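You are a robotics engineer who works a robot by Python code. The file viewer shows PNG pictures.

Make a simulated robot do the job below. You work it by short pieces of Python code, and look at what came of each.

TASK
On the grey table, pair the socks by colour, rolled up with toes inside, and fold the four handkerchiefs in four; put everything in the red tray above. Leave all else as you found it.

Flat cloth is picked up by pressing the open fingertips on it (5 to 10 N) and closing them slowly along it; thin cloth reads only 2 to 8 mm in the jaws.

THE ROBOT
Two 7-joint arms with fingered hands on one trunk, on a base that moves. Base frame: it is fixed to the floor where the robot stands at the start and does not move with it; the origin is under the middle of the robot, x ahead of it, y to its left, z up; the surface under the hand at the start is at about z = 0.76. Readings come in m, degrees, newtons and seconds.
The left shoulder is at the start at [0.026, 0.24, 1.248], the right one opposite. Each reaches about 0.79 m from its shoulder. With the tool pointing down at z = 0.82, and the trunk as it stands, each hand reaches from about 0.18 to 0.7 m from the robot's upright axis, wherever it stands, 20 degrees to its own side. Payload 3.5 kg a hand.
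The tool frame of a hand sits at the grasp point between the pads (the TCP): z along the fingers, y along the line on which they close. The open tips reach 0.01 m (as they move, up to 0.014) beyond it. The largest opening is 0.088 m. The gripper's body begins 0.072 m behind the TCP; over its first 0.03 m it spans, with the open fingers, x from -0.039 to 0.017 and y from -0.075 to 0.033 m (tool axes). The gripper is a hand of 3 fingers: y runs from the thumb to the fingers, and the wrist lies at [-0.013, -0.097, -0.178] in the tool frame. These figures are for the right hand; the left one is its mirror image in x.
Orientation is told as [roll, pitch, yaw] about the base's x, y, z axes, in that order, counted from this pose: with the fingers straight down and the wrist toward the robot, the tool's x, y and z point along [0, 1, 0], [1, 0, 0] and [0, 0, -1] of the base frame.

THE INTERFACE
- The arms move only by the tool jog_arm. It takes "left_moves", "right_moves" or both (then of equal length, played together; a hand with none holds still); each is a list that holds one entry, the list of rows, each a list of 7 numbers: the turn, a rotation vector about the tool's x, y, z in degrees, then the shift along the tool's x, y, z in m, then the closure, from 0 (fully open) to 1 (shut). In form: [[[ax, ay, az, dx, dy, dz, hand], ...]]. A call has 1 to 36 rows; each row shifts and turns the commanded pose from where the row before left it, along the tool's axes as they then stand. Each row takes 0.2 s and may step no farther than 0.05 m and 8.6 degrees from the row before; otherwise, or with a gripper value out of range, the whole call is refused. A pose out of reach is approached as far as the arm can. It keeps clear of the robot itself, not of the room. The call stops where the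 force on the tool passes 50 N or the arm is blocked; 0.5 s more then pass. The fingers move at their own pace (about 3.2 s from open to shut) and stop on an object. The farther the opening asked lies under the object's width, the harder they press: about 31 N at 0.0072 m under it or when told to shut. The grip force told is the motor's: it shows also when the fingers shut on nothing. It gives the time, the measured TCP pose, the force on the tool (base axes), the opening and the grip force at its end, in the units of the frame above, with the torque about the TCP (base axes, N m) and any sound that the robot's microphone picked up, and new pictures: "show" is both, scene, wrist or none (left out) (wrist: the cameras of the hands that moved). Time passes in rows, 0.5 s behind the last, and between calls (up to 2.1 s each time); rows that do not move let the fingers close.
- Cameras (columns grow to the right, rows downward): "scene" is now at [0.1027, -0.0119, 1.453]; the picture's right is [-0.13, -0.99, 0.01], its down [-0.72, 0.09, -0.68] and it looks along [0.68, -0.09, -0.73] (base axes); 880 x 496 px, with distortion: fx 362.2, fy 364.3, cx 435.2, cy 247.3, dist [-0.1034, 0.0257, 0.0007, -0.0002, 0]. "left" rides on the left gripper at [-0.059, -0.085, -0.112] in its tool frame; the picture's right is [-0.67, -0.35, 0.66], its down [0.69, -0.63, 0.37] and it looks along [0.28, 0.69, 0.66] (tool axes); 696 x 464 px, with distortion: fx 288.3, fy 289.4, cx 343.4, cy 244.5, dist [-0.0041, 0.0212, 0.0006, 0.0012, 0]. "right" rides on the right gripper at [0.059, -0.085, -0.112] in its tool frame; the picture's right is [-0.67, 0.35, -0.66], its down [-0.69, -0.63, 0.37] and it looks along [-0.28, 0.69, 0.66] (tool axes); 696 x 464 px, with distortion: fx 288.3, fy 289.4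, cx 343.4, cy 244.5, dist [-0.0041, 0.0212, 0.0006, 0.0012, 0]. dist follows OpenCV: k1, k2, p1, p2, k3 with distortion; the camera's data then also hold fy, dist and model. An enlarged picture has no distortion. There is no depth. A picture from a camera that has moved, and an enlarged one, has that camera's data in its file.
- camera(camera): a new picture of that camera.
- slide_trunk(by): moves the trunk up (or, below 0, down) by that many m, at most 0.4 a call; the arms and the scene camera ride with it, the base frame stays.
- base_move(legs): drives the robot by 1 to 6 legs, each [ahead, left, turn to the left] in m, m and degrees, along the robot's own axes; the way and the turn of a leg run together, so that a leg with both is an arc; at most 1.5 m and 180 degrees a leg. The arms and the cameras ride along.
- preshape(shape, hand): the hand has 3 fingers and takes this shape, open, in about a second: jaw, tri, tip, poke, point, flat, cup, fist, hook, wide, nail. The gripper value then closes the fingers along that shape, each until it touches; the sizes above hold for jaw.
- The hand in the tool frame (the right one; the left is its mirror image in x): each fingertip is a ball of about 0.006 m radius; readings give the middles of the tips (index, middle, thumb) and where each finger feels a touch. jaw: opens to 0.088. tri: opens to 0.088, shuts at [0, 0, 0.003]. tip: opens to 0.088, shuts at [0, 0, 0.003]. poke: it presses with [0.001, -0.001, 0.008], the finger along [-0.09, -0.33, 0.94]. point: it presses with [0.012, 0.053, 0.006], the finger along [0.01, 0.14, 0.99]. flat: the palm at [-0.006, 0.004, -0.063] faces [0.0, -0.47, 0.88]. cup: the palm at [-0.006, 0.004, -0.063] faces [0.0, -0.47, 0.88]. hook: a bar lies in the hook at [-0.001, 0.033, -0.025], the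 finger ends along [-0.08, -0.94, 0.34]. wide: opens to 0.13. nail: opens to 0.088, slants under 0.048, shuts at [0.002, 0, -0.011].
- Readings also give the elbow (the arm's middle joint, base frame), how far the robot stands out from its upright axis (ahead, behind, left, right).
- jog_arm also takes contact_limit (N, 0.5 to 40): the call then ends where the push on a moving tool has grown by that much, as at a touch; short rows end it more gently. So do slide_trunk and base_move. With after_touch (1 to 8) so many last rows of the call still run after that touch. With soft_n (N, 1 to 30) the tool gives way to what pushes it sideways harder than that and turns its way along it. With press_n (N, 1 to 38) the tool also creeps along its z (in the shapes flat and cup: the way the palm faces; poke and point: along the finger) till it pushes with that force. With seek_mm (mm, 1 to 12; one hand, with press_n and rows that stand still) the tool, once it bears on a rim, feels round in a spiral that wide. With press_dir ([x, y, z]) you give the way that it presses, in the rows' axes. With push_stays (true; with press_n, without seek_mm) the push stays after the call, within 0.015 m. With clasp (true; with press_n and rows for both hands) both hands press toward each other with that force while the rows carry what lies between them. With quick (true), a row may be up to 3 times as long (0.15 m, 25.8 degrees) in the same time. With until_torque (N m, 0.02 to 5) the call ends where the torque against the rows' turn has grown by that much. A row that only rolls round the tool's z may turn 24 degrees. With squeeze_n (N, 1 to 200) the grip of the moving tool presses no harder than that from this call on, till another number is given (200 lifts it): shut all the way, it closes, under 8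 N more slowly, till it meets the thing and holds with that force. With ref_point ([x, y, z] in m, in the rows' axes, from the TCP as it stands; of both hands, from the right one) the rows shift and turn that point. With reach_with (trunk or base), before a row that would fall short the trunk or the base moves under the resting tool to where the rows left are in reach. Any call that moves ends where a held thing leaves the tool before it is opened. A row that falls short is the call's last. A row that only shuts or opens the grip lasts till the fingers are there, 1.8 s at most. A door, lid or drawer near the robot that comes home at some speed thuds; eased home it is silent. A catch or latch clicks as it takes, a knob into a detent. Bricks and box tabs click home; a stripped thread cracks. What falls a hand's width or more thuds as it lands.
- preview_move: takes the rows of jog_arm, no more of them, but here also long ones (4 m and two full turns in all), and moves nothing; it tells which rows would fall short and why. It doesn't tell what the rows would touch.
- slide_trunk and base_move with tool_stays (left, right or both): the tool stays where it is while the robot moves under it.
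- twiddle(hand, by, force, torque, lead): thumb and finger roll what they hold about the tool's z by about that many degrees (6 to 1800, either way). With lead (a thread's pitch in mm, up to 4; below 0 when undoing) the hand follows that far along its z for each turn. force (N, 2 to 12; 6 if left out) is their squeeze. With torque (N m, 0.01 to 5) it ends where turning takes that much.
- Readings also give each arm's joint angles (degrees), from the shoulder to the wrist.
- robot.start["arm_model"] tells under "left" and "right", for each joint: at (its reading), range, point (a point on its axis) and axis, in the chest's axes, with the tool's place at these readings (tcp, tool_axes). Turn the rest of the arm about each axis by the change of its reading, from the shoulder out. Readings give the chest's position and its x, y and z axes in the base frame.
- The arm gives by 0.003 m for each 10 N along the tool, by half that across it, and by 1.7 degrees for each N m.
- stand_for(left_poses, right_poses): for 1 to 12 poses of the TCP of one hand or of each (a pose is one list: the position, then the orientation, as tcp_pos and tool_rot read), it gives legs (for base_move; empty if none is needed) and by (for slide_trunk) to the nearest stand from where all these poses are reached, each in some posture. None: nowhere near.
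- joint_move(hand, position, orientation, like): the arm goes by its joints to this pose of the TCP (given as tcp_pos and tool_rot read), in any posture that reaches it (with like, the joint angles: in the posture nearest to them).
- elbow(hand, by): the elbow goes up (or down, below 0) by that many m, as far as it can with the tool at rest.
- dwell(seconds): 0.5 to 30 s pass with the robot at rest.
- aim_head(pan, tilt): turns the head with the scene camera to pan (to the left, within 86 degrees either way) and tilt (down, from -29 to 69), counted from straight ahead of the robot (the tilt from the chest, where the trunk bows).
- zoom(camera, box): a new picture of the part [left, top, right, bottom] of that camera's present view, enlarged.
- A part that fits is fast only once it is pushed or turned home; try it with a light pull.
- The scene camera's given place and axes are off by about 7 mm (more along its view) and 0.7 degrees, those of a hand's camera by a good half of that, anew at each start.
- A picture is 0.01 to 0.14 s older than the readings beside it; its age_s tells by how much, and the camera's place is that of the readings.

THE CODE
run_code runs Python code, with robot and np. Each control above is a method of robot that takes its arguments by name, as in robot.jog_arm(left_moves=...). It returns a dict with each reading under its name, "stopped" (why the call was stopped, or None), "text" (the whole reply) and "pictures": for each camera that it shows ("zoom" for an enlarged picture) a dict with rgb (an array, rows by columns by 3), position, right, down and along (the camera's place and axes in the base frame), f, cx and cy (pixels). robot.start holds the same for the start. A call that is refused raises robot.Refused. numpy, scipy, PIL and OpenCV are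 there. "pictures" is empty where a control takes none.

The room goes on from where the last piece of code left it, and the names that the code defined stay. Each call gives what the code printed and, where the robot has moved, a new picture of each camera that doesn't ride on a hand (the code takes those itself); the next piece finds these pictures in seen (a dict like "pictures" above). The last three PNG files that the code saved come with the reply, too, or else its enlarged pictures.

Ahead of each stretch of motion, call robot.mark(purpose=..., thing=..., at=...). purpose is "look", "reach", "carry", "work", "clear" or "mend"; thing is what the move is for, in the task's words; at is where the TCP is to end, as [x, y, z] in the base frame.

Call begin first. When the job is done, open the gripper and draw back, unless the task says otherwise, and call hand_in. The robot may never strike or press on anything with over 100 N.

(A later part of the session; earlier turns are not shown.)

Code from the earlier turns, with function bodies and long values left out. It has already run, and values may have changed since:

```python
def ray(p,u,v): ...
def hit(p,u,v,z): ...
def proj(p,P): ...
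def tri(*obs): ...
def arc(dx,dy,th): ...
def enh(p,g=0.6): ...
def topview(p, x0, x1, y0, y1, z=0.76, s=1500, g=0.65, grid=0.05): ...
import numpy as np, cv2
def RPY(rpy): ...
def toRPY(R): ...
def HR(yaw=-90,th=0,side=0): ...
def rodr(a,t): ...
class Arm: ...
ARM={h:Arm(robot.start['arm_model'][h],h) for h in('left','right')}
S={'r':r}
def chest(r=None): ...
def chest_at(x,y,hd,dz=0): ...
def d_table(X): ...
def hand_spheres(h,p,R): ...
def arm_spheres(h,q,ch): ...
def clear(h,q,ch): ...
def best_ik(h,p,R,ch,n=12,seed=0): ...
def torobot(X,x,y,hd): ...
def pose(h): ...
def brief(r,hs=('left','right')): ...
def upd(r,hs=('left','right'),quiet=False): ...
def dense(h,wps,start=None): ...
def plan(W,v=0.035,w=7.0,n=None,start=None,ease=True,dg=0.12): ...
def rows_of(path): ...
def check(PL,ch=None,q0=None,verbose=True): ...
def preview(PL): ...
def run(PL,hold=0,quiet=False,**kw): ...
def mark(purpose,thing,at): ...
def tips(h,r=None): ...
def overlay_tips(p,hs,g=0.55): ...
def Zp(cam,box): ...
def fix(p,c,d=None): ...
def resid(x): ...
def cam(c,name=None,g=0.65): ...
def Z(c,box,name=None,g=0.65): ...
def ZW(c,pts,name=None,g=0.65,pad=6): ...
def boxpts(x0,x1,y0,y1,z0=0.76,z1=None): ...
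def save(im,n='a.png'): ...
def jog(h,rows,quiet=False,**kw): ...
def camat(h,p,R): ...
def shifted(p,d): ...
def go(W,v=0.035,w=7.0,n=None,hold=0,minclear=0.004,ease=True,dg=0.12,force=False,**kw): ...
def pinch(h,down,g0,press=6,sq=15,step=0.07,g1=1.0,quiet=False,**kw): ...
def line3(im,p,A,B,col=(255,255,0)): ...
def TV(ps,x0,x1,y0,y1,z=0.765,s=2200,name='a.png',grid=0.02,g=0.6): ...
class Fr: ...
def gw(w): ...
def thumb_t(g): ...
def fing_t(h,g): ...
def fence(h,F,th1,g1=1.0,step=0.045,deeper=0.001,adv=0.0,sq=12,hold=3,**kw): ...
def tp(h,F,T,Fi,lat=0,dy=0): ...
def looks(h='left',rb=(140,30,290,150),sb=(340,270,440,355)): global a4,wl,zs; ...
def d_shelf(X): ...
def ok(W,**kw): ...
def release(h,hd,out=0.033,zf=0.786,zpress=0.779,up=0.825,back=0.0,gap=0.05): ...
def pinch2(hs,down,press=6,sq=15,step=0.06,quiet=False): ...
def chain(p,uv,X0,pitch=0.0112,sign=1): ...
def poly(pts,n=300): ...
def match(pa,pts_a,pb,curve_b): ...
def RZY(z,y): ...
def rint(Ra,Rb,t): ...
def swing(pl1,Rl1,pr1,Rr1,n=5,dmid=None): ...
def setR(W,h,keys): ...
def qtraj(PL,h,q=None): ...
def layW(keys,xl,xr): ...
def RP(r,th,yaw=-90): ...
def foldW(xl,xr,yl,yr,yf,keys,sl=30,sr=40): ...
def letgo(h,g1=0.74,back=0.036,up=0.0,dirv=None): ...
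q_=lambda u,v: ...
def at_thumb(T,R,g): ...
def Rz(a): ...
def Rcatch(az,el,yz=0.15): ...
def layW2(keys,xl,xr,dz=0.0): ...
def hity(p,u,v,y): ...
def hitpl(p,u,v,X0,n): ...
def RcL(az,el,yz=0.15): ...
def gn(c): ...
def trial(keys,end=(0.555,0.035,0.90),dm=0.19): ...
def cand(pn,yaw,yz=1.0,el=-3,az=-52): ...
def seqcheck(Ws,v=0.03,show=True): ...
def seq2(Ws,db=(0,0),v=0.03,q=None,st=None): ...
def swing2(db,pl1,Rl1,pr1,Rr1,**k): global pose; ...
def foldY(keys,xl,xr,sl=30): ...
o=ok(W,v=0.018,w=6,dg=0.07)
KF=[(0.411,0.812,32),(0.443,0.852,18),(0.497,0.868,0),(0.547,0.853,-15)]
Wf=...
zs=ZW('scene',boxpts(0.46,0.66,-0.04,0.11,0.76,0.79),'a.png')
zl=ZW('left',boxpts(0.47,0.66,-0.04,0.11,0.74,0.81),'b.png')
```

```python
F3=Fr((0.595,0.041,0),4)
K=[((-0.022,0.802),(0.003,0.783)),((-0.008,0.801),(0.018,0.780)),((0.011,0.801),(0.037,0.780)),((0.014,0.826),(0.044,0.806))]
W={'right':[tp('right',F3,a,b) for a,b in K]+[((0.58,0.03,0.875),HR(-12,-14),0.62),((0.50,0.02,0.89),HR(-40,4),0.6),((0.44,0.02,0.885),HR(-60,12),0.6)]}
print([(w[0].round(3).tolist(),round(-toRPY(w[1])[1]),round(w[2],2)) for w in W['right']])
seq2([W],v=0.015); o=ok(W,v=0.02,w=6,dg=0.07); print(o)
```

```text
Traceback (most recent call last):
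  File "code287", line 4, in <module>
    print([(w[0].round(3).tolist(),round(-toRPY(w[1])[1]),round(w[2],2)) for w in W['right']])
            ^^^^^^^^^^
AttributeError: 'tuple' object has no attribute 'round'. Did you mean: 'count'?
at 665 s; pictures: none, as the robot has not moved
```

```python
print([(np.round(w[0],3).tolist(),round(-toRPY(w[1])[1]),round(w[2],2)) for w in W['right']])
seq2([W],v=0.015); o=ok(W,v=0.02,w=6,dg=0.07); print(o)
```

```text
[([0.587, 0.04, 0.795], -36, 0.78), ([0.602, 0.041, 0.793], -38, 0.76), ([0.621, 0.043, 0.793], -38, 0.76), ([0.626, 0.043, 0.818], -33, 0.73), ([0.58, 0.03, 0.875], -14, 0.62), ([0.5, 0.02, 0.89], 4, 0.6), ([0.44, 0.02, 0.885], 12, 0.6)]
 r [  19   37  -23  120 -162   73  170] st14 e0.025 c0.056
(False, 0.056, 'right hand would fall short: row 19, 20 (row 19: joint 5, 7 at its end (1 is at the shoulder); short by 0.015 m and 6.0 degrees; another posture of th')
at 665 s; pictures: scene
```

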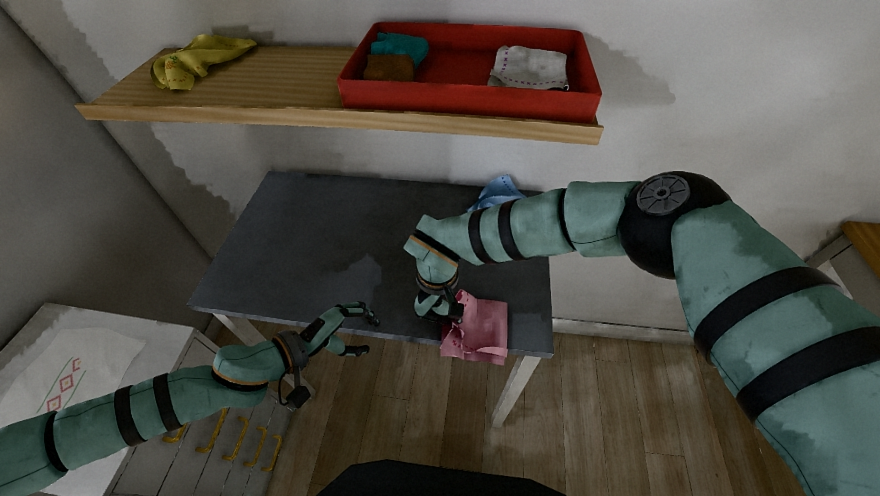

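```python
W={'right':[tp('right',F3,a,b) for a,b in K]+[((0.585,0.035,0.865),HR(2,-16),0.66),((0.52,0.03,0.875),HR(0,0),0.62)]}
seq2([W],v=0.015); o=ok(W,v=0.02,w=6,dg=0.07); print(o)
if o[0]:
    mark('clear','pink handkerchief',(0.52,0.03,0.875))
    r=go(W,v=0.016,w=6,dg=0.07,hold=1)
    zs=ZW('scene',boxpts(0.46,0.66,-0.04,0.11,0.76,0.79),'a.png'); zl=ZW('left',boxpts(0.47,0.66,-0.04,0.11,0.74,0.81),'b.png'); zr=ZW('right',boxpts(0.48,0.64,-0.03,0.11,0.75,0.79),'c.png')
```

```text
r [ 80  49 -92  99 -85  39 133] st6 e0.000 c0.056
(True, 0.056, 'every row is in reach')
R p [0.5202, 0.0291, 0.8757] rot [0.0, 0.2, 0.3] F [1.9, 1.7, 0.3] w 0.0335 gf 0.1 q [80.5, 48.7, -91.0, 99.1, -85.6, 40.1, 133.3]
  > right joints allow a turn about the tool's z of: [0.0, -290.0]
at 669 s; pictures: scene, a.png, b.png, c.png
```

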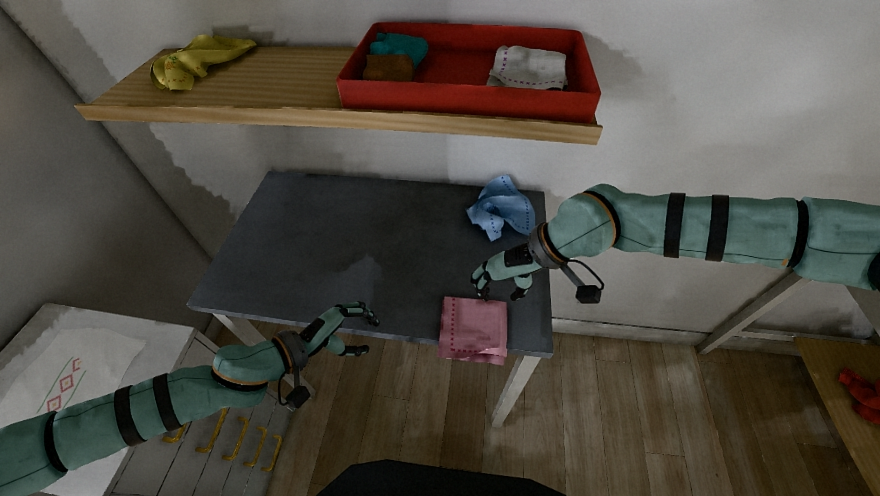

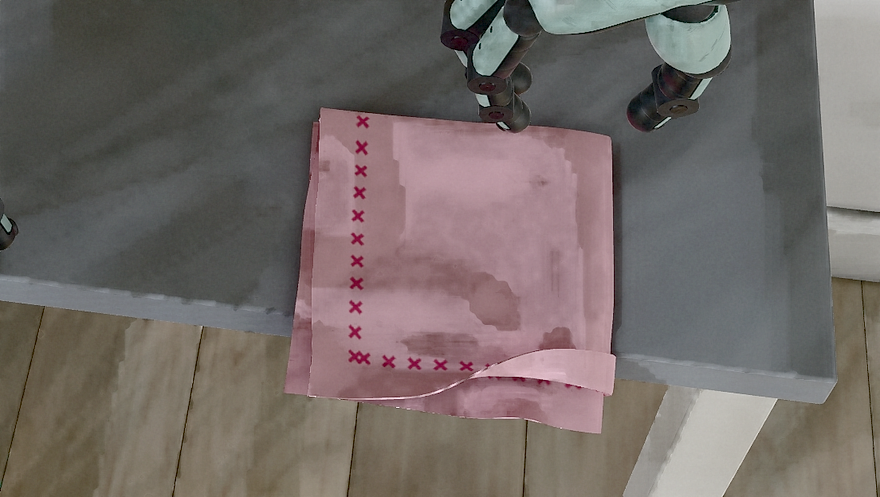

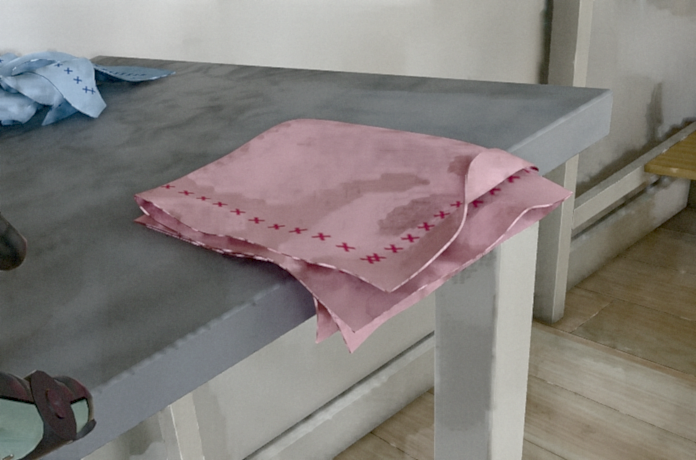

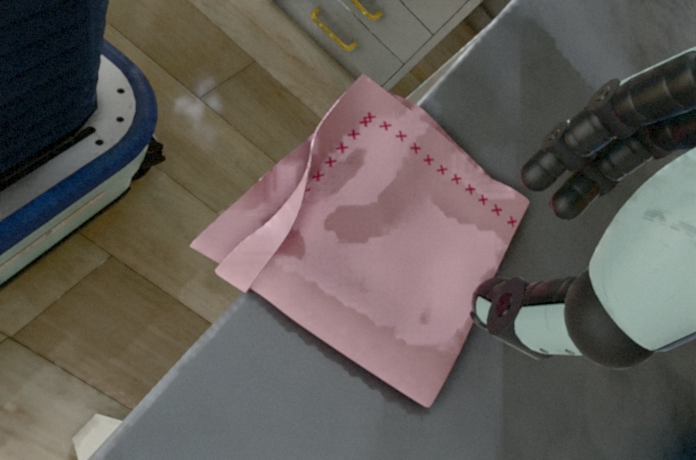

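```python
for nm,a,b,c in [('st corner',(358,357),(373,259),(368,119)),('st3',(440,364),(425,226),(330,161)),('side st5',(357,239),(276,227),(429,160)),('far L',(320,108),(134,196),(530,201)),('spine front',(602,433),(573,195),(190,245)),('cuff spine out',(613,395),(540,169),(216,271)),('top tip',(309,397),(390,292),(363,73))]:
    print(nm,[np.round(v_,4) for v_ in tri((zs,*a),(zl,*b),(zr,*c))])
print('cuff edge'); match(zs,[(440,392),(475,375),(510,358),(550,349),(590,351),(615,355)],zl,[(400,288),(440,255),(462,220),(466,185),(472,160),(490,149),(515,158)])
match(zs,[(440,392),(475,375),(510,358),(550,349),(590,351),(615,355)],zr,[(340,98),(318,130),(310,160),(305,200),(285,245),(250,288)])
```

```text
st corner [array([0.5904, 0.0834, 0.7615]), array([0.0008, 0.0008, 0.0004])]
st3 [array([0.5588, 0.0814, 0.7597]), array([0.0006, 0.0011, 0.0008])]
side st5 [array([0.5951, 0.0423, 0.7662]), array([0.0048, 0.0024, 0.0025])]
far L [array([ 0.6176, -0.0175,  0.7735]), array([0.0009, 0.0009, 0.0014])]
spine front [array([0.4954, 0.0967, 0.7495]), array([0.0002, 0.0007, 0.0007])]
cuff spine out [array([0.492 , 0.0832, 0.7559]), array([0.0009, 0.0006, 0.0006])]
top tip [array([0.6076, 0.1023, 0.7645]), array([0.0013, 0.0013, 0.    ])]
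cuff edge
(440, 392) [509. 156.] [0.5591 0.1069 0.7939] 0.0
(475, 375) [434. 260.] [0.5444 0.0747 0.7361] 0.0
(510, 358) [411. 279.] [0.5293 0.0552 0.7115] 0.0
(550, 349) [410. 280.] [0.5117 0.0426 0.6966] 0.0
(590, 351) [431. 263.] [0.495  0.0418 0.6979] 0.0
(615, 355) [504. 154.] [0.4928 0.07   0.761 ] 0.0
(440, 392) [312. 154.] [0.5581 0.0905 0.7533] 0.0
(475, 375) [309. 170.] [0.5457 0.086  0.7631] 0.0
(510, 358) [305. 201.] [0.5328 0.0776 0.7633] 0.0
(550, 349) [291. 231.] [0.5181 0.0731 0.766 ] 0.0
(590, 351) [268. 266.] [0.5024 0.0699 0.7617] 0.0
(615, 355) [250. 288.] [0.4926 0.0692 0.7593] 0.0001
at 669 s; pictures: none, as the robot has not moved
```

```python
F4=Fr((0.556,0.068,0),-88)
w0=tp('left',F4,(-0.062,0.735),(-0.020,0.777))
for mid in [[((0.44,0.04,0.87),HR(0,18),0.6),((0.38,0.05,0.86),HR(-10,32),0.55),((0.37,0.04,0.86),HR(-45,25),0.5)],
            [((0.44,0.04,0.87),HR(0,18,-15),0.6),((0.38,0.05,0.86),HR(-10,25,-15),0.55),((0.37,0.04,0.86),HR(-45,20),0.5)],
            [((0.44,0.04,0.87),HR(0,18,15),0.6),((0.38,0.05,0.86),HR(-10,30,15),0.55),((0.37,0.04,0.86),HR(-45,20),0.5)]]:
    W={'right':mid,'left':[((0.68,0.125,0.80),RP(-24,28,-96),0.58),((0.60,0.125,0.77),RP(-10,38,-90),0.52),w0]}
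    seq2([W],v=0.025); print(ok(W,v=0.025))
```

```text
r [ 41  77 -73 119 -27 -13 101] st13 e0.000 c0.070 l [ -5   1 -54  88 -77 -64 113] st10 e0.000 c0.076
(True, 0.07, 'every row is in reach')
 r [ 61  78 -95 120 -27 -19 112] st17 e0.000 c0.070 l [ -5   1 -54  88 -77 -64 113] st11 e0.000 c0.076
(True, 0.07, 'every row is in reach')
 r [ 63  78 -97 120 -29 -19 114] st15 e0.000 c0.067 l [ -5   1 -54  88 -77 -64 113] st10 e0.000 c0.076
(True, 0.067, 'every row is in reach')
at 669 s; pictures: scene
```

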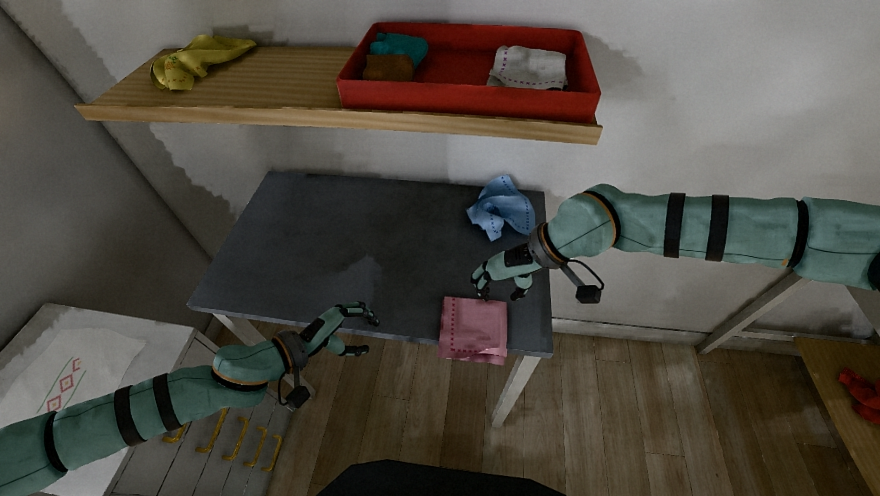

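```python
W={'right':[((0.45,0.04,0.87),HR(0,18),0.6),((0.39,0.045,0.86),HR(-10,32),0.55),((0.38,0.03,0.855),HR(-45,25),0.5)],'left':[((0.68,0.125,0.80),RP(-24,28,-96),0.58),((0.60,0.128,0.772),RP(-10,38,-90),0.52),w0]}
mark('reach','pink handkerchief',w0[0])
r=go(W,v=0.025,hold=1)
print(tips('left').round(4))
zl=ZW('left',boxpts(0.48,0.63,0.03,0.12,0.73,0.785),'a.png'); zr=ZW('right',boxpts(0.48,0.63,-0.02,0.12,0.73,0.785),'b.png')
```

```text
R p [0.381, 0.0298, 0.8548] rot [0.5, -25.0, -45.2] F [0.8, 0.6, 1.1] w 0.0429 gf 0.0 q [45.9, 74.8, -77.6, 117.2, -27.1, -15.1, 103.9]
L p [0.5531, 0.1114, 0.758] rot [-0.4, -45.3, -87.9] F [-0.8, -1.0, -1.8] w 0.0464 gf 0.0 q [12.1, 10.4, -72.9, 89.3, -48.8, -90.2, 124.2]
  > left joints allow a turn about the tool's z of: [160.0, -10.0]
  > right joints allow a turn about the tool's z of: [140.0, -260.0]
[[0.549  0.0887 0.7767]
 [0.5647 0.0876 0.7758]
 [0.5524 0.1299 0.7342]]
at 674 s; pictures: scene, a.png, b.png
```

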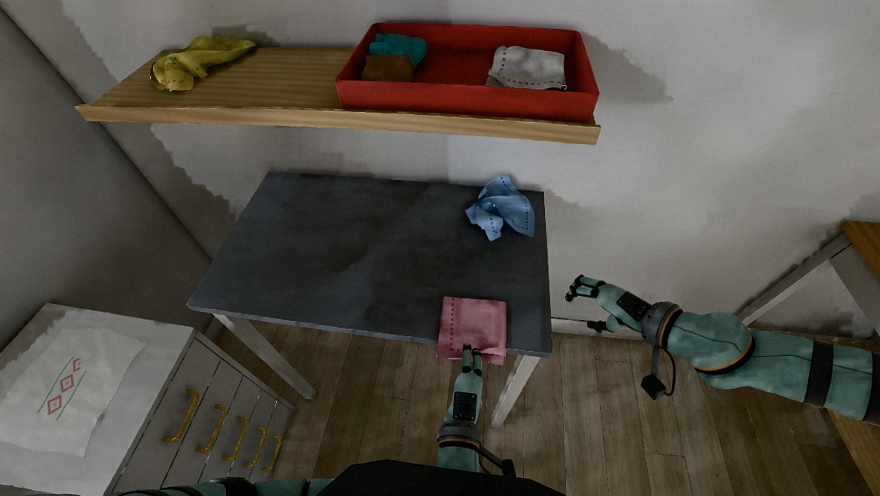

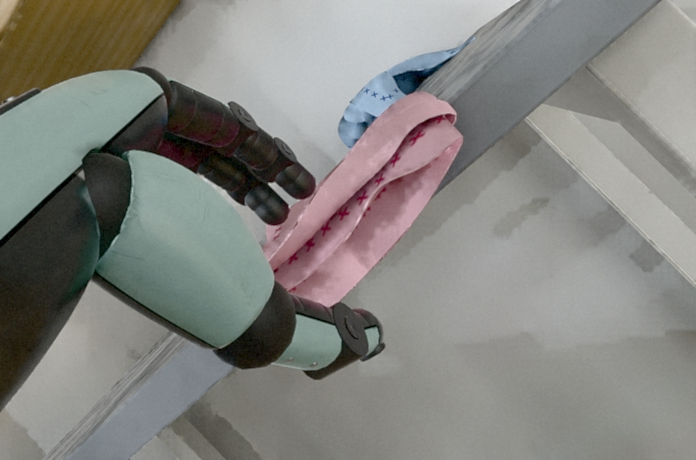

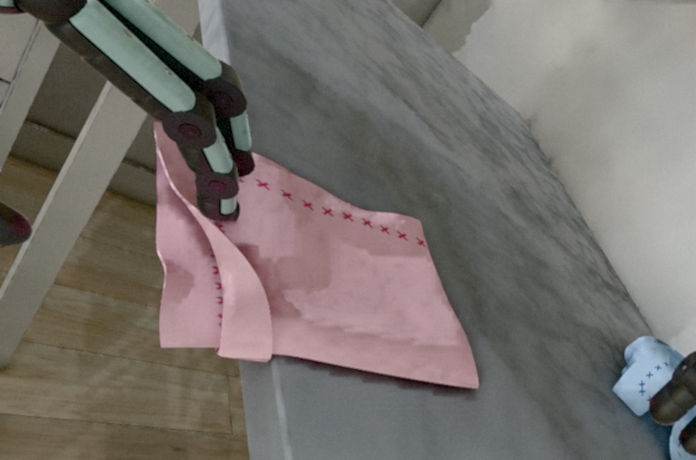

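```python
for uv in [(335,305),(360,282),(385,258),(420,215),(445,178)]:
    print(uv,[hity(zl,*uv,y_).round(4).tolist() for y_ in (0.078,0.088,0.098)])
print('layer3 edge',[hity(zl,*uv,0.097).round(4).tolist() for uv in [(300,280),(350,238),(380,188)]])
print('table underside',hity(zl,480,160,0.068),hity(zl,600,60,0.068))
```

```text
(335, 305) [[0.5779, 0.078, 0.7321], [0.5731, 0.088, 0.7348], [0.5682, 0.098, 0.7374]]
(360, 282) [[0.5632, 0.078, 0.7328], [0.5591, 0.088, 0.7354], [0.5551, 0.098, 0.7379]]
(385, 258) [[0.5488, 0.078, 0.7337], [0.5456, 0.088, 0.7362], [0.5425, 0.098, 0.7387]]
(420, 215) [[0.5274, 0.078, 0.7375], [0.5255, 0.088, 0.7398], [0.5235, 0.098, 0.7421]]
(445, 178) [[0.5115, 0.078, 0.7418], [0.5105, 0.088, 0.7438], [0.5095, 0.098, 0.7459]]
layer3 edge [[0.5716, 0.097, 0.7522], [0.5467, 0.097, 0.7515], [0.5268, 0.097, 0.7573]]
table underside [0.4989 0.068  0.7363] [0.4488 0.068  0.7356]
at 674 s; pictures: none, as the robot has not moved
```

```python
F4=Fr((0.556,0.068,0),-88)
K=[((-0.032,0.726),(0.008,0.782)),((-0.004,0.727),(0.035,0.783)),((-0.0112,0.739),(0.025,0.782)),((-0.013,0.754),(0.015,0.780)),((-0.0115,0.765),(0.005,0.779)),((-0.0105,0.7685),(0.001,0.775))]
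Wp={'left':[tp('left',F4,a,b) for a,b in K]}; Wp['left'][-1]=Wp['left'][-1][:2]+(1.0,)
print([(np.round(w[0],3).tolist(),round(-toRPY(w[1])[1]),round(w[2],2)) for w in Wp['left']])
seq2([Wp],v=0.01); o=ok(Wp,v=0.010,w=4,dg=0.06,ease=False); print(o)
if o[0]:
    mark('reach','pink handkerchief',Wp['left'][-1][0])
    r=go(Wp,v=0.010,w=4,dg=0.06,ease=False,hold=3,squeeze_n=12)
    zl=ZW('left',boxpts(0.48,0.63,0.03,0.12,0.73,0.785),'a.png'); zr=ZW('right',boxpts(0.48,0.63,-0.02,0.12,0.73,0.785),'b.png'); zs=ZW('scene',boxpts(0.46,0.66,-0.04,0.11,0.76,0.79),'c.png')
```

```text
[([0.556, 0.082, 0.756], 55, 0.35), ([0.556, 0.055, 0.757], 56, 0.36), ([0.556, 0.063, 0.762], 50, 0.5), ([0.556, 0.069, 0.769], 44, 0.7), ([0.556, 0.073, 0.774], 44, 0.89), ([0.556, 0.074, 0.773], 40, 1.0)]
 l [ 16  11 -68  93 -39 -86 114] st6 e0.000 c0.032
(True, 0.031, 'every row is in reach')
L p [0.5561, 0.074, 0.7746] rot [0.2, -40.3, -88.0] F [-1.2, -1.1, -1.2] w 0.0 gf 12.3 q [15.7, 10.8, -67.6, 93.6, -39.5, -86.8, 114.4]
  > left joints allow a turn about the tool's z of: [150.0, -30.0]
at 678 s; pictures: scene, a.png, b.png, c.png
```

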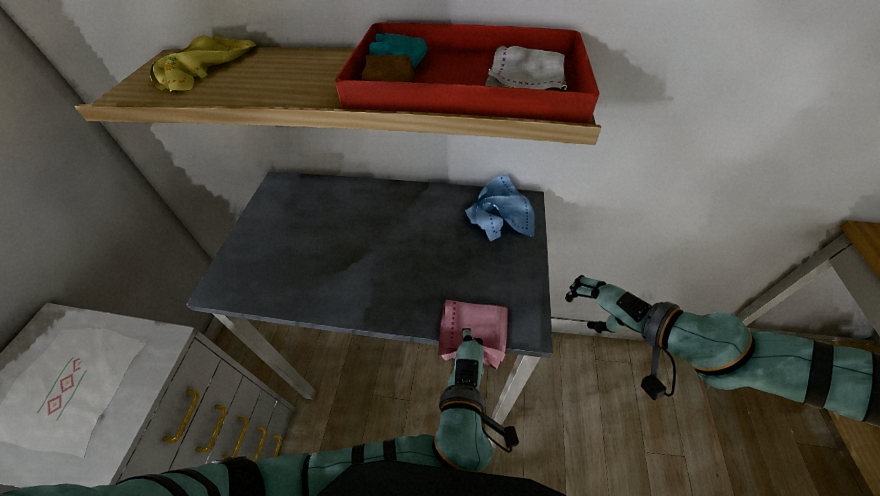

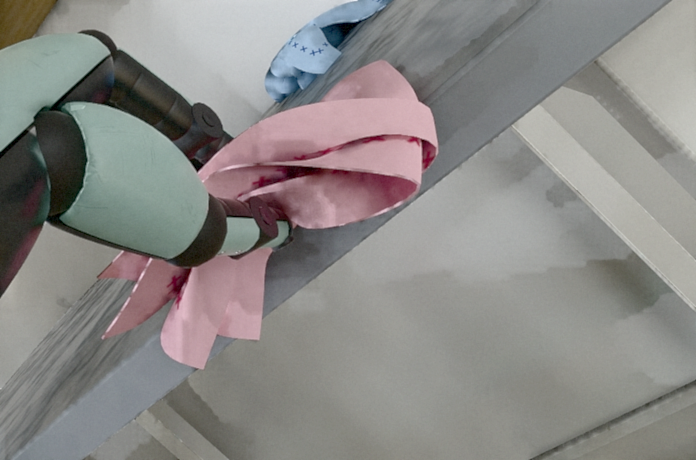

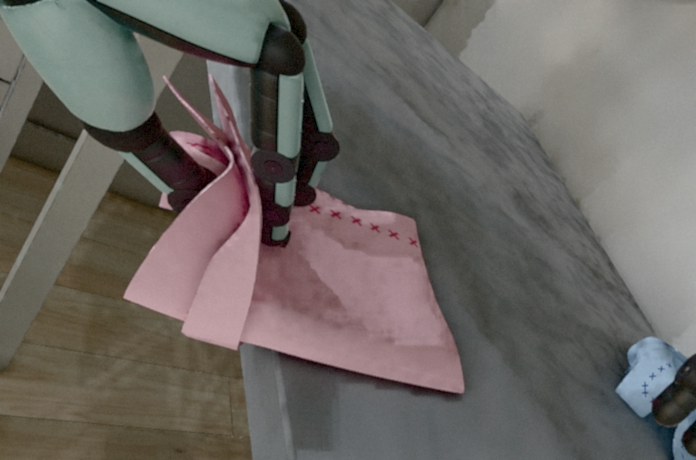

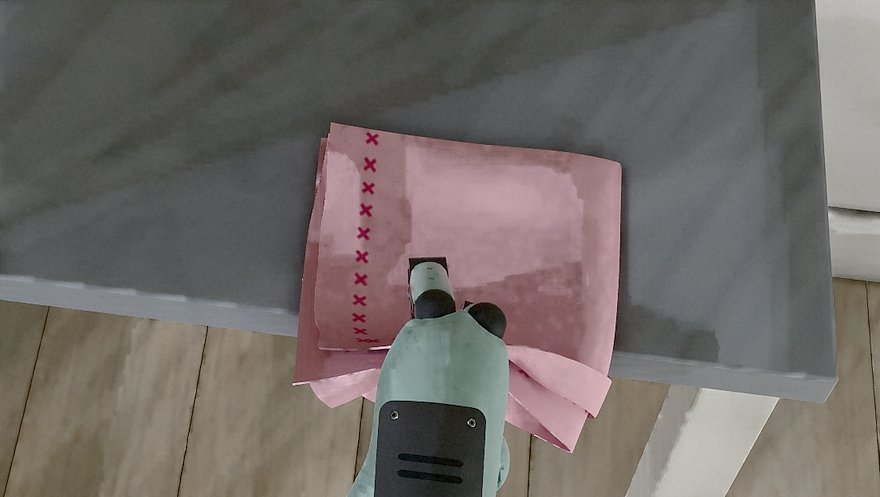

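```python
W={'left':[((0.553,0.058,0.781),HR(-88,44),None),((0.546,0.032,0.783),HR(-88,48),None)]}
print(ok(W,v=0.008,w=4))
mark('mend','pink handkerchief',(0.546,0.032,0.783))
r=go(W,v=0.008,w=4,hold=1)
zl=ZW('left',boxpts(0.47,0.62,-0.01,0.08,0.745,0.80),'a.png'); zr=ZW('right',boxpts(0.47,0.63,-0.06,0.08,0.75,0.80),'b.png'); zs=ZW('scene',boxpts(0.45,0.65,-0.08,0.08,0.76,0.79),'c.png')
```

```text
(True, 0.025, 'every row is in reach')
L p [0.5464, 0.0315, 0.7823] rot [0.0, -47.8, -87.7] F [-0.6, -1.3, -2.9] w 0.0 gf 11.9 q [20.9, 7.8, -66.7, 83.8, -46.1, -84.7, 121.0]
  > left joints allow a turn about the tool's z of: [150.0, -30.0]
at 680 s; pictures: scene, a.png, b.png, c.png
```

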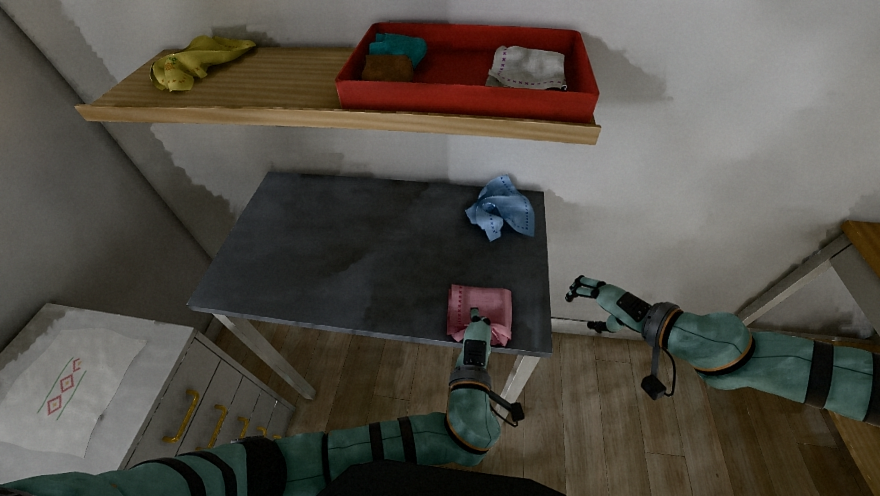

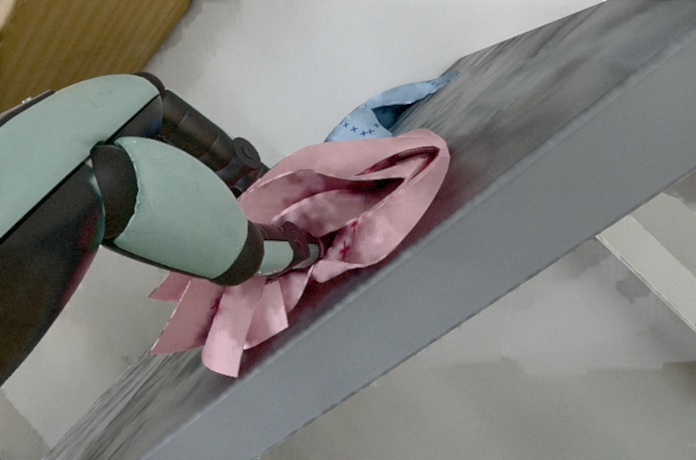

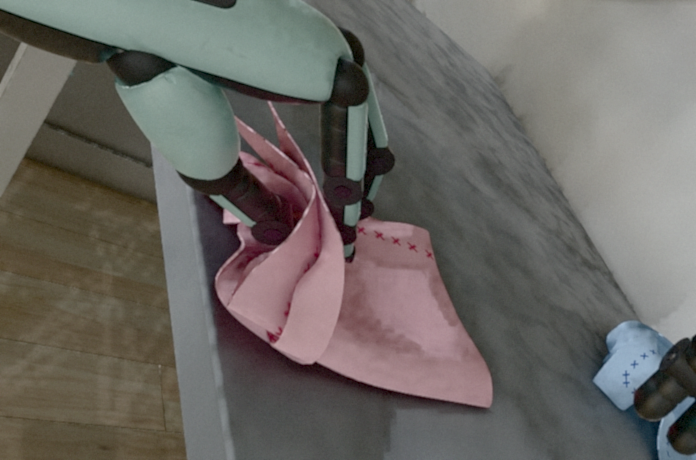

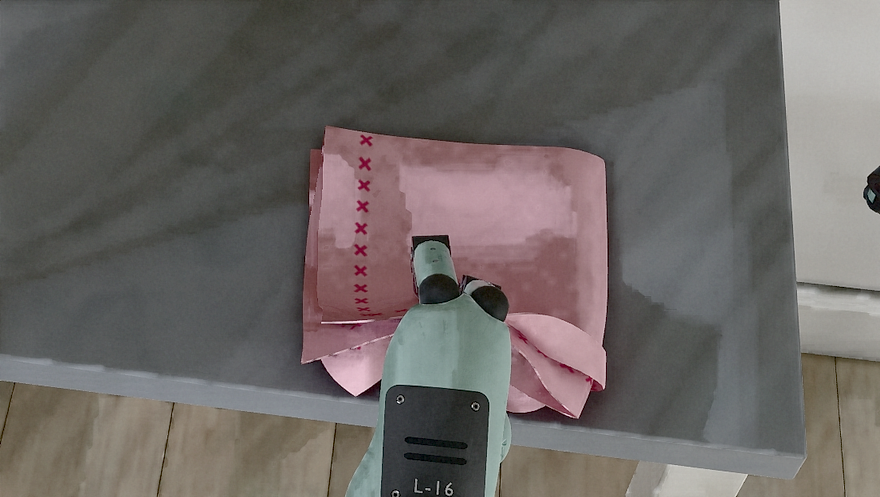

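```python
a_=Z('left',[300,215,470,385],'a.png',0.55); print(proj(a_,tips('left')).round())
b_=ZW('right',boxpts(0.48,0.60,0.02,0.07,0.76,0.80),'b.png',0.55)
c_=ZW('left',boxpts(0.53,0.61,0.02,0.06,0.758,0.785),'c.png',0.55)
```

```text
[[307. 178.]
 [246. 235.]
 [306. 257.]]
at 680 s; pictures: a.png, b.png, c.png
```

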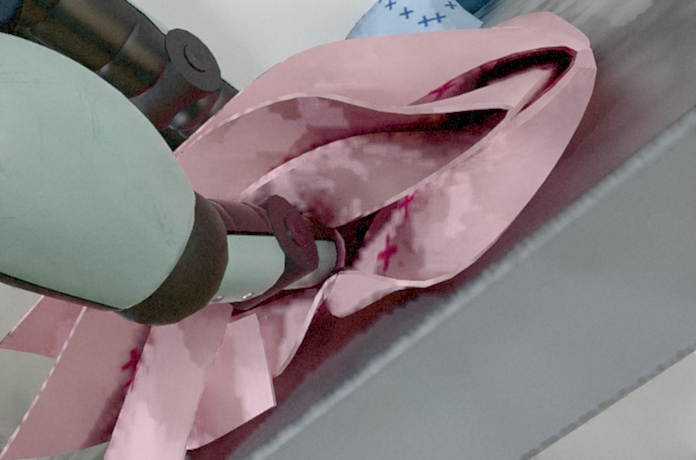

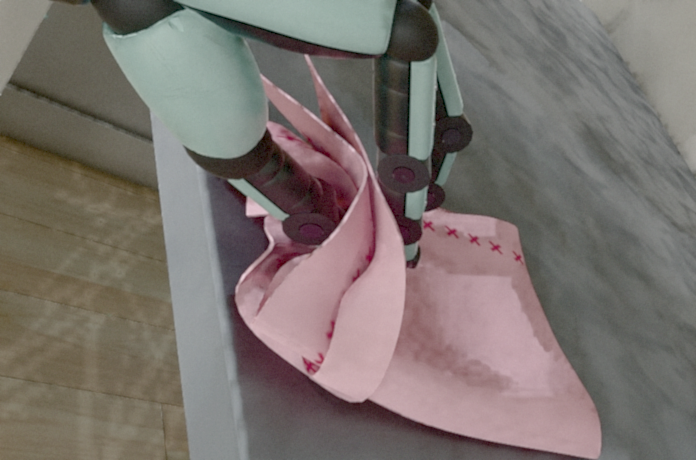

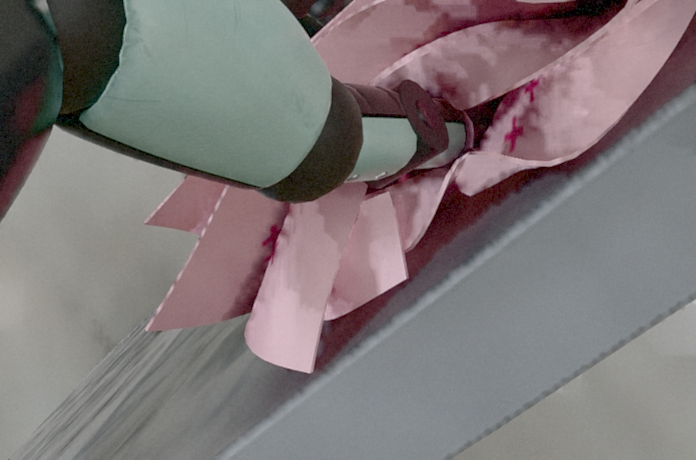

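```python
pL,RL=pose('left'); c0=pL[:2]+0.035*np.array([np.cos(np.radians(-88)),np.sin(np.radians(-88))])
print(hit(zs,460,143,0.768),hit(zs,326,126,0.772),hit(zs,604,155,0.768),hit(zs,606,300,0.768))
def slideW(ts,c1=(0.438,-0.008),h1=-179):
    out=[]
    for t in ts:
        hd=-88+(h1+88)*min(1,t*1.15); c=c0+(np.array(c1)-c0)*t+np.array([0,-0.02])*np.sin(np.pi*t)
        out.append((np.r_[c-0.035*np.array([np.cos(np.radians(hd)),np.sin(np.radians(hd))]),0.786],HR(hd,46),None))
    return out
F2=Fr((0.408,-0.008,0),0); w0=tp('right',F2,(-0.078,0.745),(-0.038,0.781))
W={'left':slideW([0.2,0.4,0.6,0.8,1.0]),'right':[((0.365,0.02,0.84),HR(-36,28),0.5),((0.35,0.01,0.82),HR(-27,31),0.5),((0.34,0.003,0.80),HR(-18,34),0.52),((0.34,-0.004,0.78),HR(-8,38),0.53),w0]}
seq2([W],v=0.012); print(ok(W,v=0.012,w=5)); _=check(plan(W,v=0.012,w=5))
```

```text
[ 0.5482 -0.0489  0.768 ] [ 0.6056 -0.0475  0.772 ] [ 0.4874 -0.0508  0.768 ] [0.4859 0.0172 0.768 ]
 l [  74   26 -113   77  -83  -36  170] st15 e0.081 c0.010 r [ 47  34 -57  23 -59 108  19] st12 e0.000 c0.089
(False, 0.01, 'left hand would fall short: row 15, 16, 17, 18, 19, 20, 21 (row 15: joint 7 at its end (1 is at the shoulder); short by 0.004 m and 5.0 degrees; anoth')
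left rows 21 clear shelf/table/wall [0.177 0.01  0.339] at [20  8 18] ikerr 0.0818 qend [  68.   29. -102.   77.  -96.  -27.  170.]
right rows 21 clear shelf/table/wall [0.191 0.089 0.289] at [ 0 21 21] ikerr 0.0001 qend [ 47.  34. -58.  23. -59. 108.  19.]
arm-arm 0.149 at 0
at 680 s; pictures: scene
```

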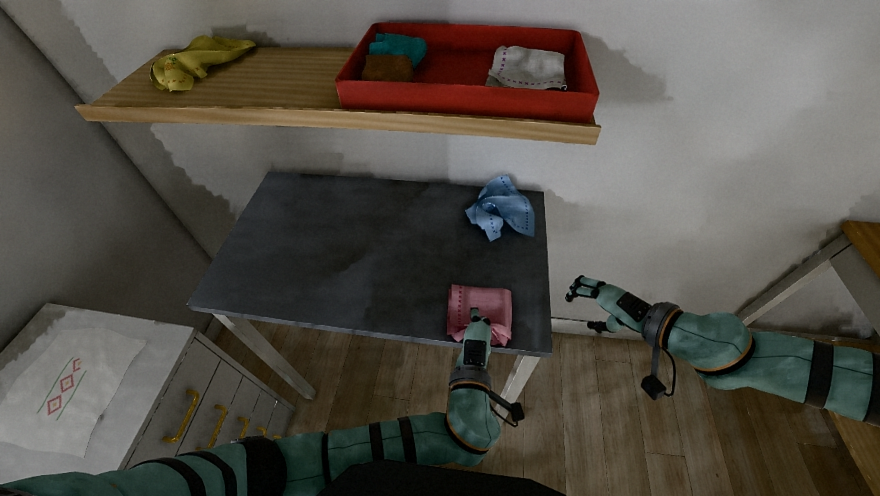

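```python
def postures(h,p,R,n=60,db=(0,0),seed=0):
    ch=chest(); ch=(ch[0]+np.r_[db,0],ch[1])+tuple(ch[2:]); rg=np.random.default_rng(seed); out=[]
    for i in range(n):
        q0=rg.uniform(ARM[h].rng[:,0],ARM[h].rng[:,1]); q,e=ARM[h].ik(np.array(p,float),R,q0,ch,it=60)
        if e<0.002: out.append(np.r_[q.round(),ARM[h].fk(q,ch)[2][3][2].round(3)])
    out=np.array(out)
    return out[np.lexsort((out[:,7],out[:,5]>0))] if len(out) else out
np.set_printoptions(suppress=True,linewidth=160)
for hd,th in [(-135,35),(-179,35)]:
    print(hd,th); print(postures('left',(0.473,0.0,0.786),HR(hd,th),40))
print(S['r']['left_elbow'])
```

```text
-135 35
[[   8.     -21.     -11.      83.      49.     -40.     -53.       0.907]
 [   8.     -21.     -10.      83.      49.     -40.     -54.       0.908]
 [   8.     -21.     -10.      83.      49.     -41.     -54.       0.908]
 [   8.     -21.     -10.      83.      49.     -41.     -54.       0.908]
 [   8.     -21.     -10.      83.      49.     -41.     -54.       0.908]
 [   8.     -21.     -10.      83.      49.     -41.     -54.       0.908]
 [  28.      14.     -52.      85.      -3.     -21.      42.       0.917]
 [  58.      24.     -93.      85.     -29.     -42.     121.       1.016]
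 [  12.      -8.     -24.      84.    -154.      30.     132.       0.894]
 [   8.     -21.     -10.      83.    -152.      41.     106.       0.908]
 [   8.     -21.     -10.      83.    -152.      41.     105.       0.908]
 [   8.     -21.     -10.      83.    -152.      41.     105.       0.908]
 [  38.      20.     -67.      85.     144.      27.    -114.       0.948]
 [  72.      21.    -111.      85.     127.      54.     -66.       1.068]]
-179 35
[[  37.     -15.      12.      54.      84.     -93.     -67.       0.945]
 [  38.     -19.      20.      54.      78.     -97.     -68.       0.951]
 [  38.     -19.      21.      54.      78.     -97.     -68.       0.951]
 [  38.     -20.      24.      54.      76.     -99.     -68.       0.953]
 [  39.     -21.      25.      54.      76.     -99.     -68.       0.954]
 [  39.     -21.      25.      54.      75.     -99.     -69.       0.955]
 [  43.      10.     -42.      55.     126.     -58.     -76.       0.961]
 [  50.      16.     -60.      55.     146.     -48.     -86.       0.986]
 [  68.      20.     -99.      55.    -153.     -42.    -119.       1.054]
 [  75.      18.    -114.      55.    -129.     -46.    -129.       1.077]
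 [  77.      16.    -120.      55.    -120.     -49.    -132.       1.086]
 [  77.      16.    -120.      55.    -119.     -49.    -132.       1.087]
 [  37.     -18.      18.      54.    -158.      96.      54.       0.949]
 [  38.     -20.      22.      54.    -162.      97.      53.       0.951]
 [  44.      11.     -43.      55.     -84.      58.      73.       0.963]
 [  44.      11.     -45.      55.     -82.      57.      73.       0.964]
 [  47.      14.     -53.      55.     -69.      52.      71.       0.976]
 [  57.      19.     -76.      55.     -34.      43.      60.       1.012]
 [  63.      20.     -88.      55.     -13.      41.      49.       1.035]
 [  77.      16.    -119.      55.      34.      48.      23.       1.085]]
[0.811, 0.336, 0.897]
at 680 s; pictures: none, as the robot has not moved
```

```python
def slideW(ts,ths,c1=(0.438,0.002),h1=-179,side=0):
    out=[]
    for t,th in zip(ts,ths):
        hd=-88+(h1+88)*min(1,t*1.1); c=c0+(np.array(c1)-c0)*t+np.array([0,-0.015])*np.sin(np.pi*t)
        out.append((np.r_[c-0.035*np.array([np.cos(np.radians(hd)),np.sin(np.radians(hd))]),0.788],HR(hd,th,side*np.sin(np.pi*t)),None))
    return out
for ths,side in [([40,34,30,30,32],0),([36,26,22,24,30],0),([40,34,30,30,32],8),([40,34,30,30,32],-8)]:
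    W={'left':slideW([0.2,0.4,0.6,0.8,1.0],ths,side=side)}
    seq2([W],v=0.012); print(ths,side,ok(W,v=0.012,w=5))
```

```text
l [ 55  20 -71  59 -48  41  71] st12 e0.000 c0.024
[40, 34, 30, 30, 32] 0 (True, 0.024, 'every row is in reach')
 l [ 66  22 -91  60 -16  34  58] st12 e0.000 c0.024
[36, 26, 22, 24, 30] 0 (True, 0.024, 'every row is in reach')
 l [ 56  20 -72  59 -46  40  70] st13 e0.000 c0.024
[40, 34, 30, 30, 32] 8 (True, 0.024, 'every row is in reach')
 l [ 55  19 -69  59 -51  42  72] st12 e0.000 c0.024
[40, 34, 30, 30, 32] -8 (True, 0.024, 'every row is in reach')
at 680 s; pictures: scene
```

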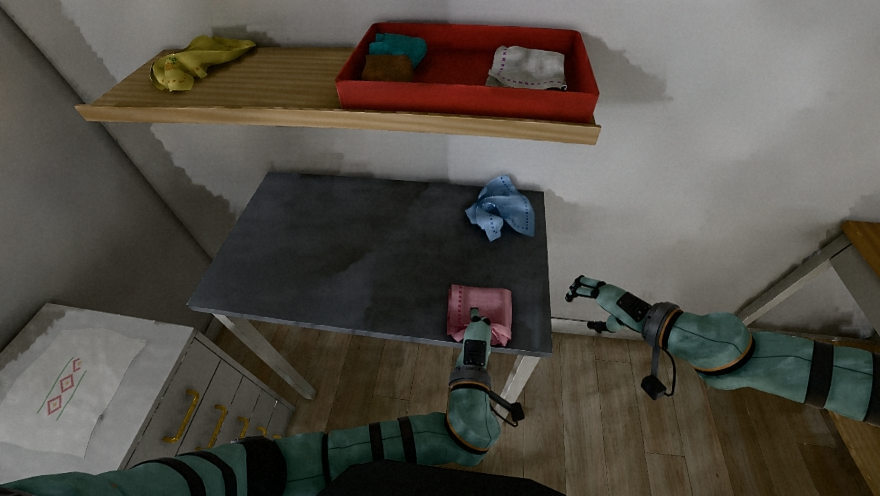

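```python
WL=slideW([0.2,0.4,0.6,0.8,1.0],[41,36,33,32,34])
F2=Fr((0.408,0.002,0),0); w0=tp('right',F2,(-0.078,0.745),(-0.038,0.781))
WR=[((0.365,0.025,0.84),HR(-36,28),0.5),((0.35,0.018,0.82),HR(-27,31),0.5),((0.34,0.012,0.80),HR(-18,34),0.52),((0.34,0.006,0.78),HR(-8,38),0.53),w0]
print(ok({'left':WL,'right':WR},v=0.012,w=5))
mark('mend','pink handkerchief',WL[-1][0])
r=go({'left':WL[:3],'right':WR[:3]},v=0.010,w=4,hold=1)
zs=ZW('scene',boxpts(0.38,0.60,-0.10,0.08,0.76,0.79),'a.png'); zr=ZW('right',boxpts(0.40,0.58,-0.08,0.08,0.75,0.80),'b.png'); zl=Z('left',[280,200,480,400],'c.png',0.55)
```

```text
(True, 0.024, 'every row is in reach')
L p [0.511, 0.0036, 0.7873] rot [-0.2, -32.7, -148.2] F [-1.7, -0.5, -2.6] w 0.0 gf 12.1 q [51.5, 32.4, -81.4, 87.0, -41.5, -13.6, 106.5]
R p [0.3402, 0.0124, 0.8001] rot [-0.2, -33.9, -18.0] F [1.1, 0.6, 1.1] w 0.0429 gf 0.0 q [26.1, 56.1, -44.0, 79.2, -48.0, 54.5, 60.3]
  > left joints allow a turn about the tool's z of: [270.0, -120.0]
  > right joints allow a turn about the tool's z of: [150.0, -220.0]
at 684 s; pictures: scene, a.png, b.png, c.png
```

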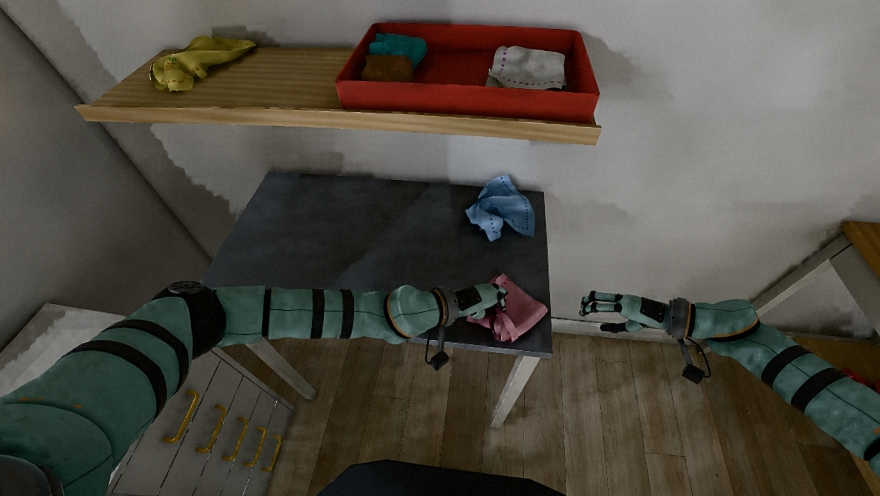

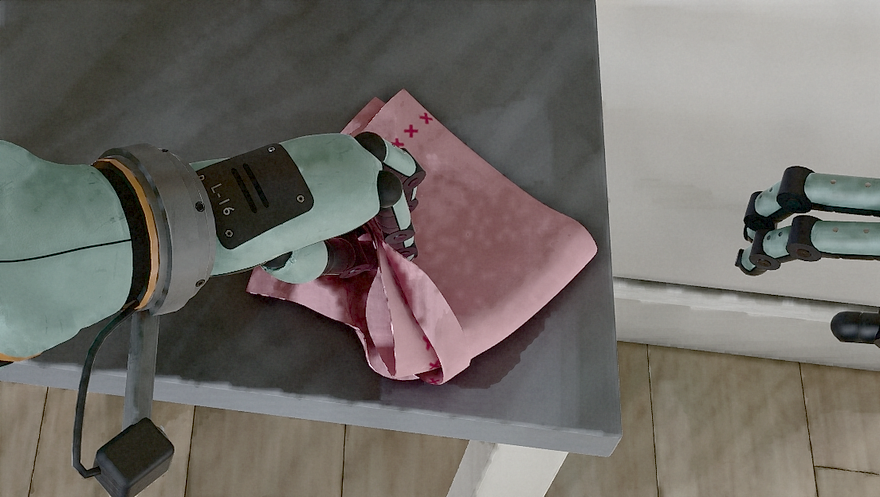

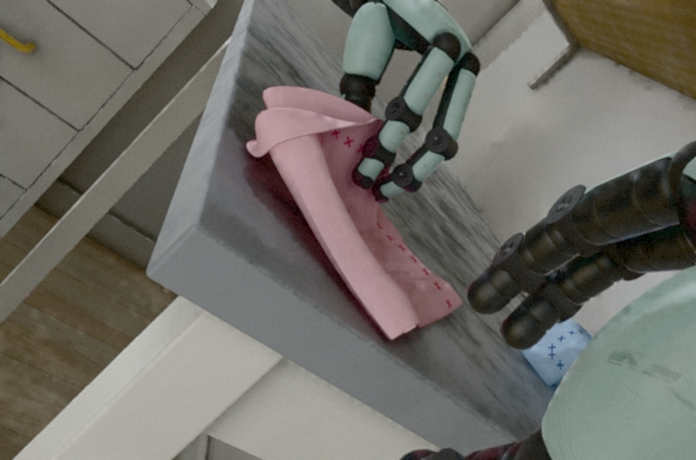

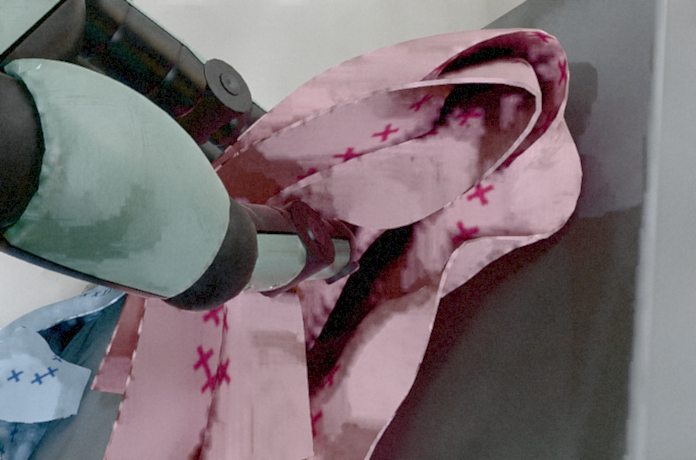

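```python
PP={}
for nm,uv,z in [('c4',(248,291),0.762),('foldTop',(403,89),0.770),('foldBot',(375,97),0.764),('centre',(597,245),0.766),('spineHem',(440,383),0.775),('hem4 mid',(352,328),0.762),('hem4 b',(378,375),0.765)]:
    PP[nm]=hit(zs,*uv,z); print(nm,PP[nm].round(4))
for a,b in [('centre','foldBot'),('centre','foldTop'),('centre','spineHem'),('foldBot','c4'),('spineHem','c4'),('centre','c4')]:
    d_=PP[b]-PP[a]; print(a,b,np.linalg.norm(d_).round(3),np.degrees(np.arctan2(d_[1],d_[0])).round(1))
print(pose('left')[0]-PP['centre'],pose('left')[0]-PP['foldTop'])
```

```text
c4 [0.5698 0.0237 0.762 ]
foldTop [ 0.505  -0.0891  0.77  ]
foldBot [ 0.5177 -0.0869  0.764 ]
centre [ 0.4161 -0.0176  0.766 ]
spineHem [0.4865 0.0621 0.775 ]
hem4 mid [0.5231 0.0355 0.762 ]
hem4 b [0.5113 0.0573 0.765 ]
centre foldBot 0.123 -34.3
centre foldTop 0.114 -38.8
centre spineHem 0.107 48.5
foldBot c4 0.122 64.8
spineHem c4 0.093 -24.8
centre c4 0.159 15.0
[0.0949 0.0212 0.0213] [0.006  0.0927 0.0173]
at 684 s; pictures: none, as the robot has not moved
```

```python
W={'left':[((0.487,0.004,0.786),HR(-165,34),None),((0.461,0.004,0.785),HR(-180,36),None)],'right':[((0.33,0.0,0.79),HR(-10,35),0.5),((0.32,-0.015,0.78),HR(0,37),0.52)]}
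seq2([W],v=0.01); o=ok(W,v=0.009,w=4); print(o)
if o[0]:
    r=go(W,v=0.009,w=4,hold=1)
    zs=ZW('scene',boxpts(0.34,0.56,-0.11,0.08,0.76,0.79),'a.png'); zr=ZW('right',boxpts(0.36,0.52,-0.09,0.07,0.74,0.80),'b.png'); zl=Z('left',[280,200,480,400],'c.png',0.55)
```

```text
l [ 50  14 -60  53 -58  49  66] st14 e0.000 c0.022 r [ 46  41 -57  34 -60 101  27] st9 e0.000 c0.114
(True, 0.022, 'every row is in reach')
L p [0.4609, 0.0041, 0.7852] rot [0.1, -35.8, 179.9] F [0.6, 0.7, -1.7] w 0.0 gf 11.5 q [50.3, 14.7, -60.4, 54.2, -58.7, 48.7, 67.6]
R p [0.3189, -0.0164, 0.7797] rot [0.0, -37.3, -0.2] F [0.7, 1.2, 1.7] w 0.0432 gf 0.0 q [45.9, 41.3, -56.6, 34.3, -59.1, 100.7, 27.4]
  > left joints allow a turn about the tool's z of: [30.0, -170.0]
  > right joints allow a turn about the tool's z of: [150.0, -10.0]
at 687 s; pictures: scene, a.png, b.png, c.png
```

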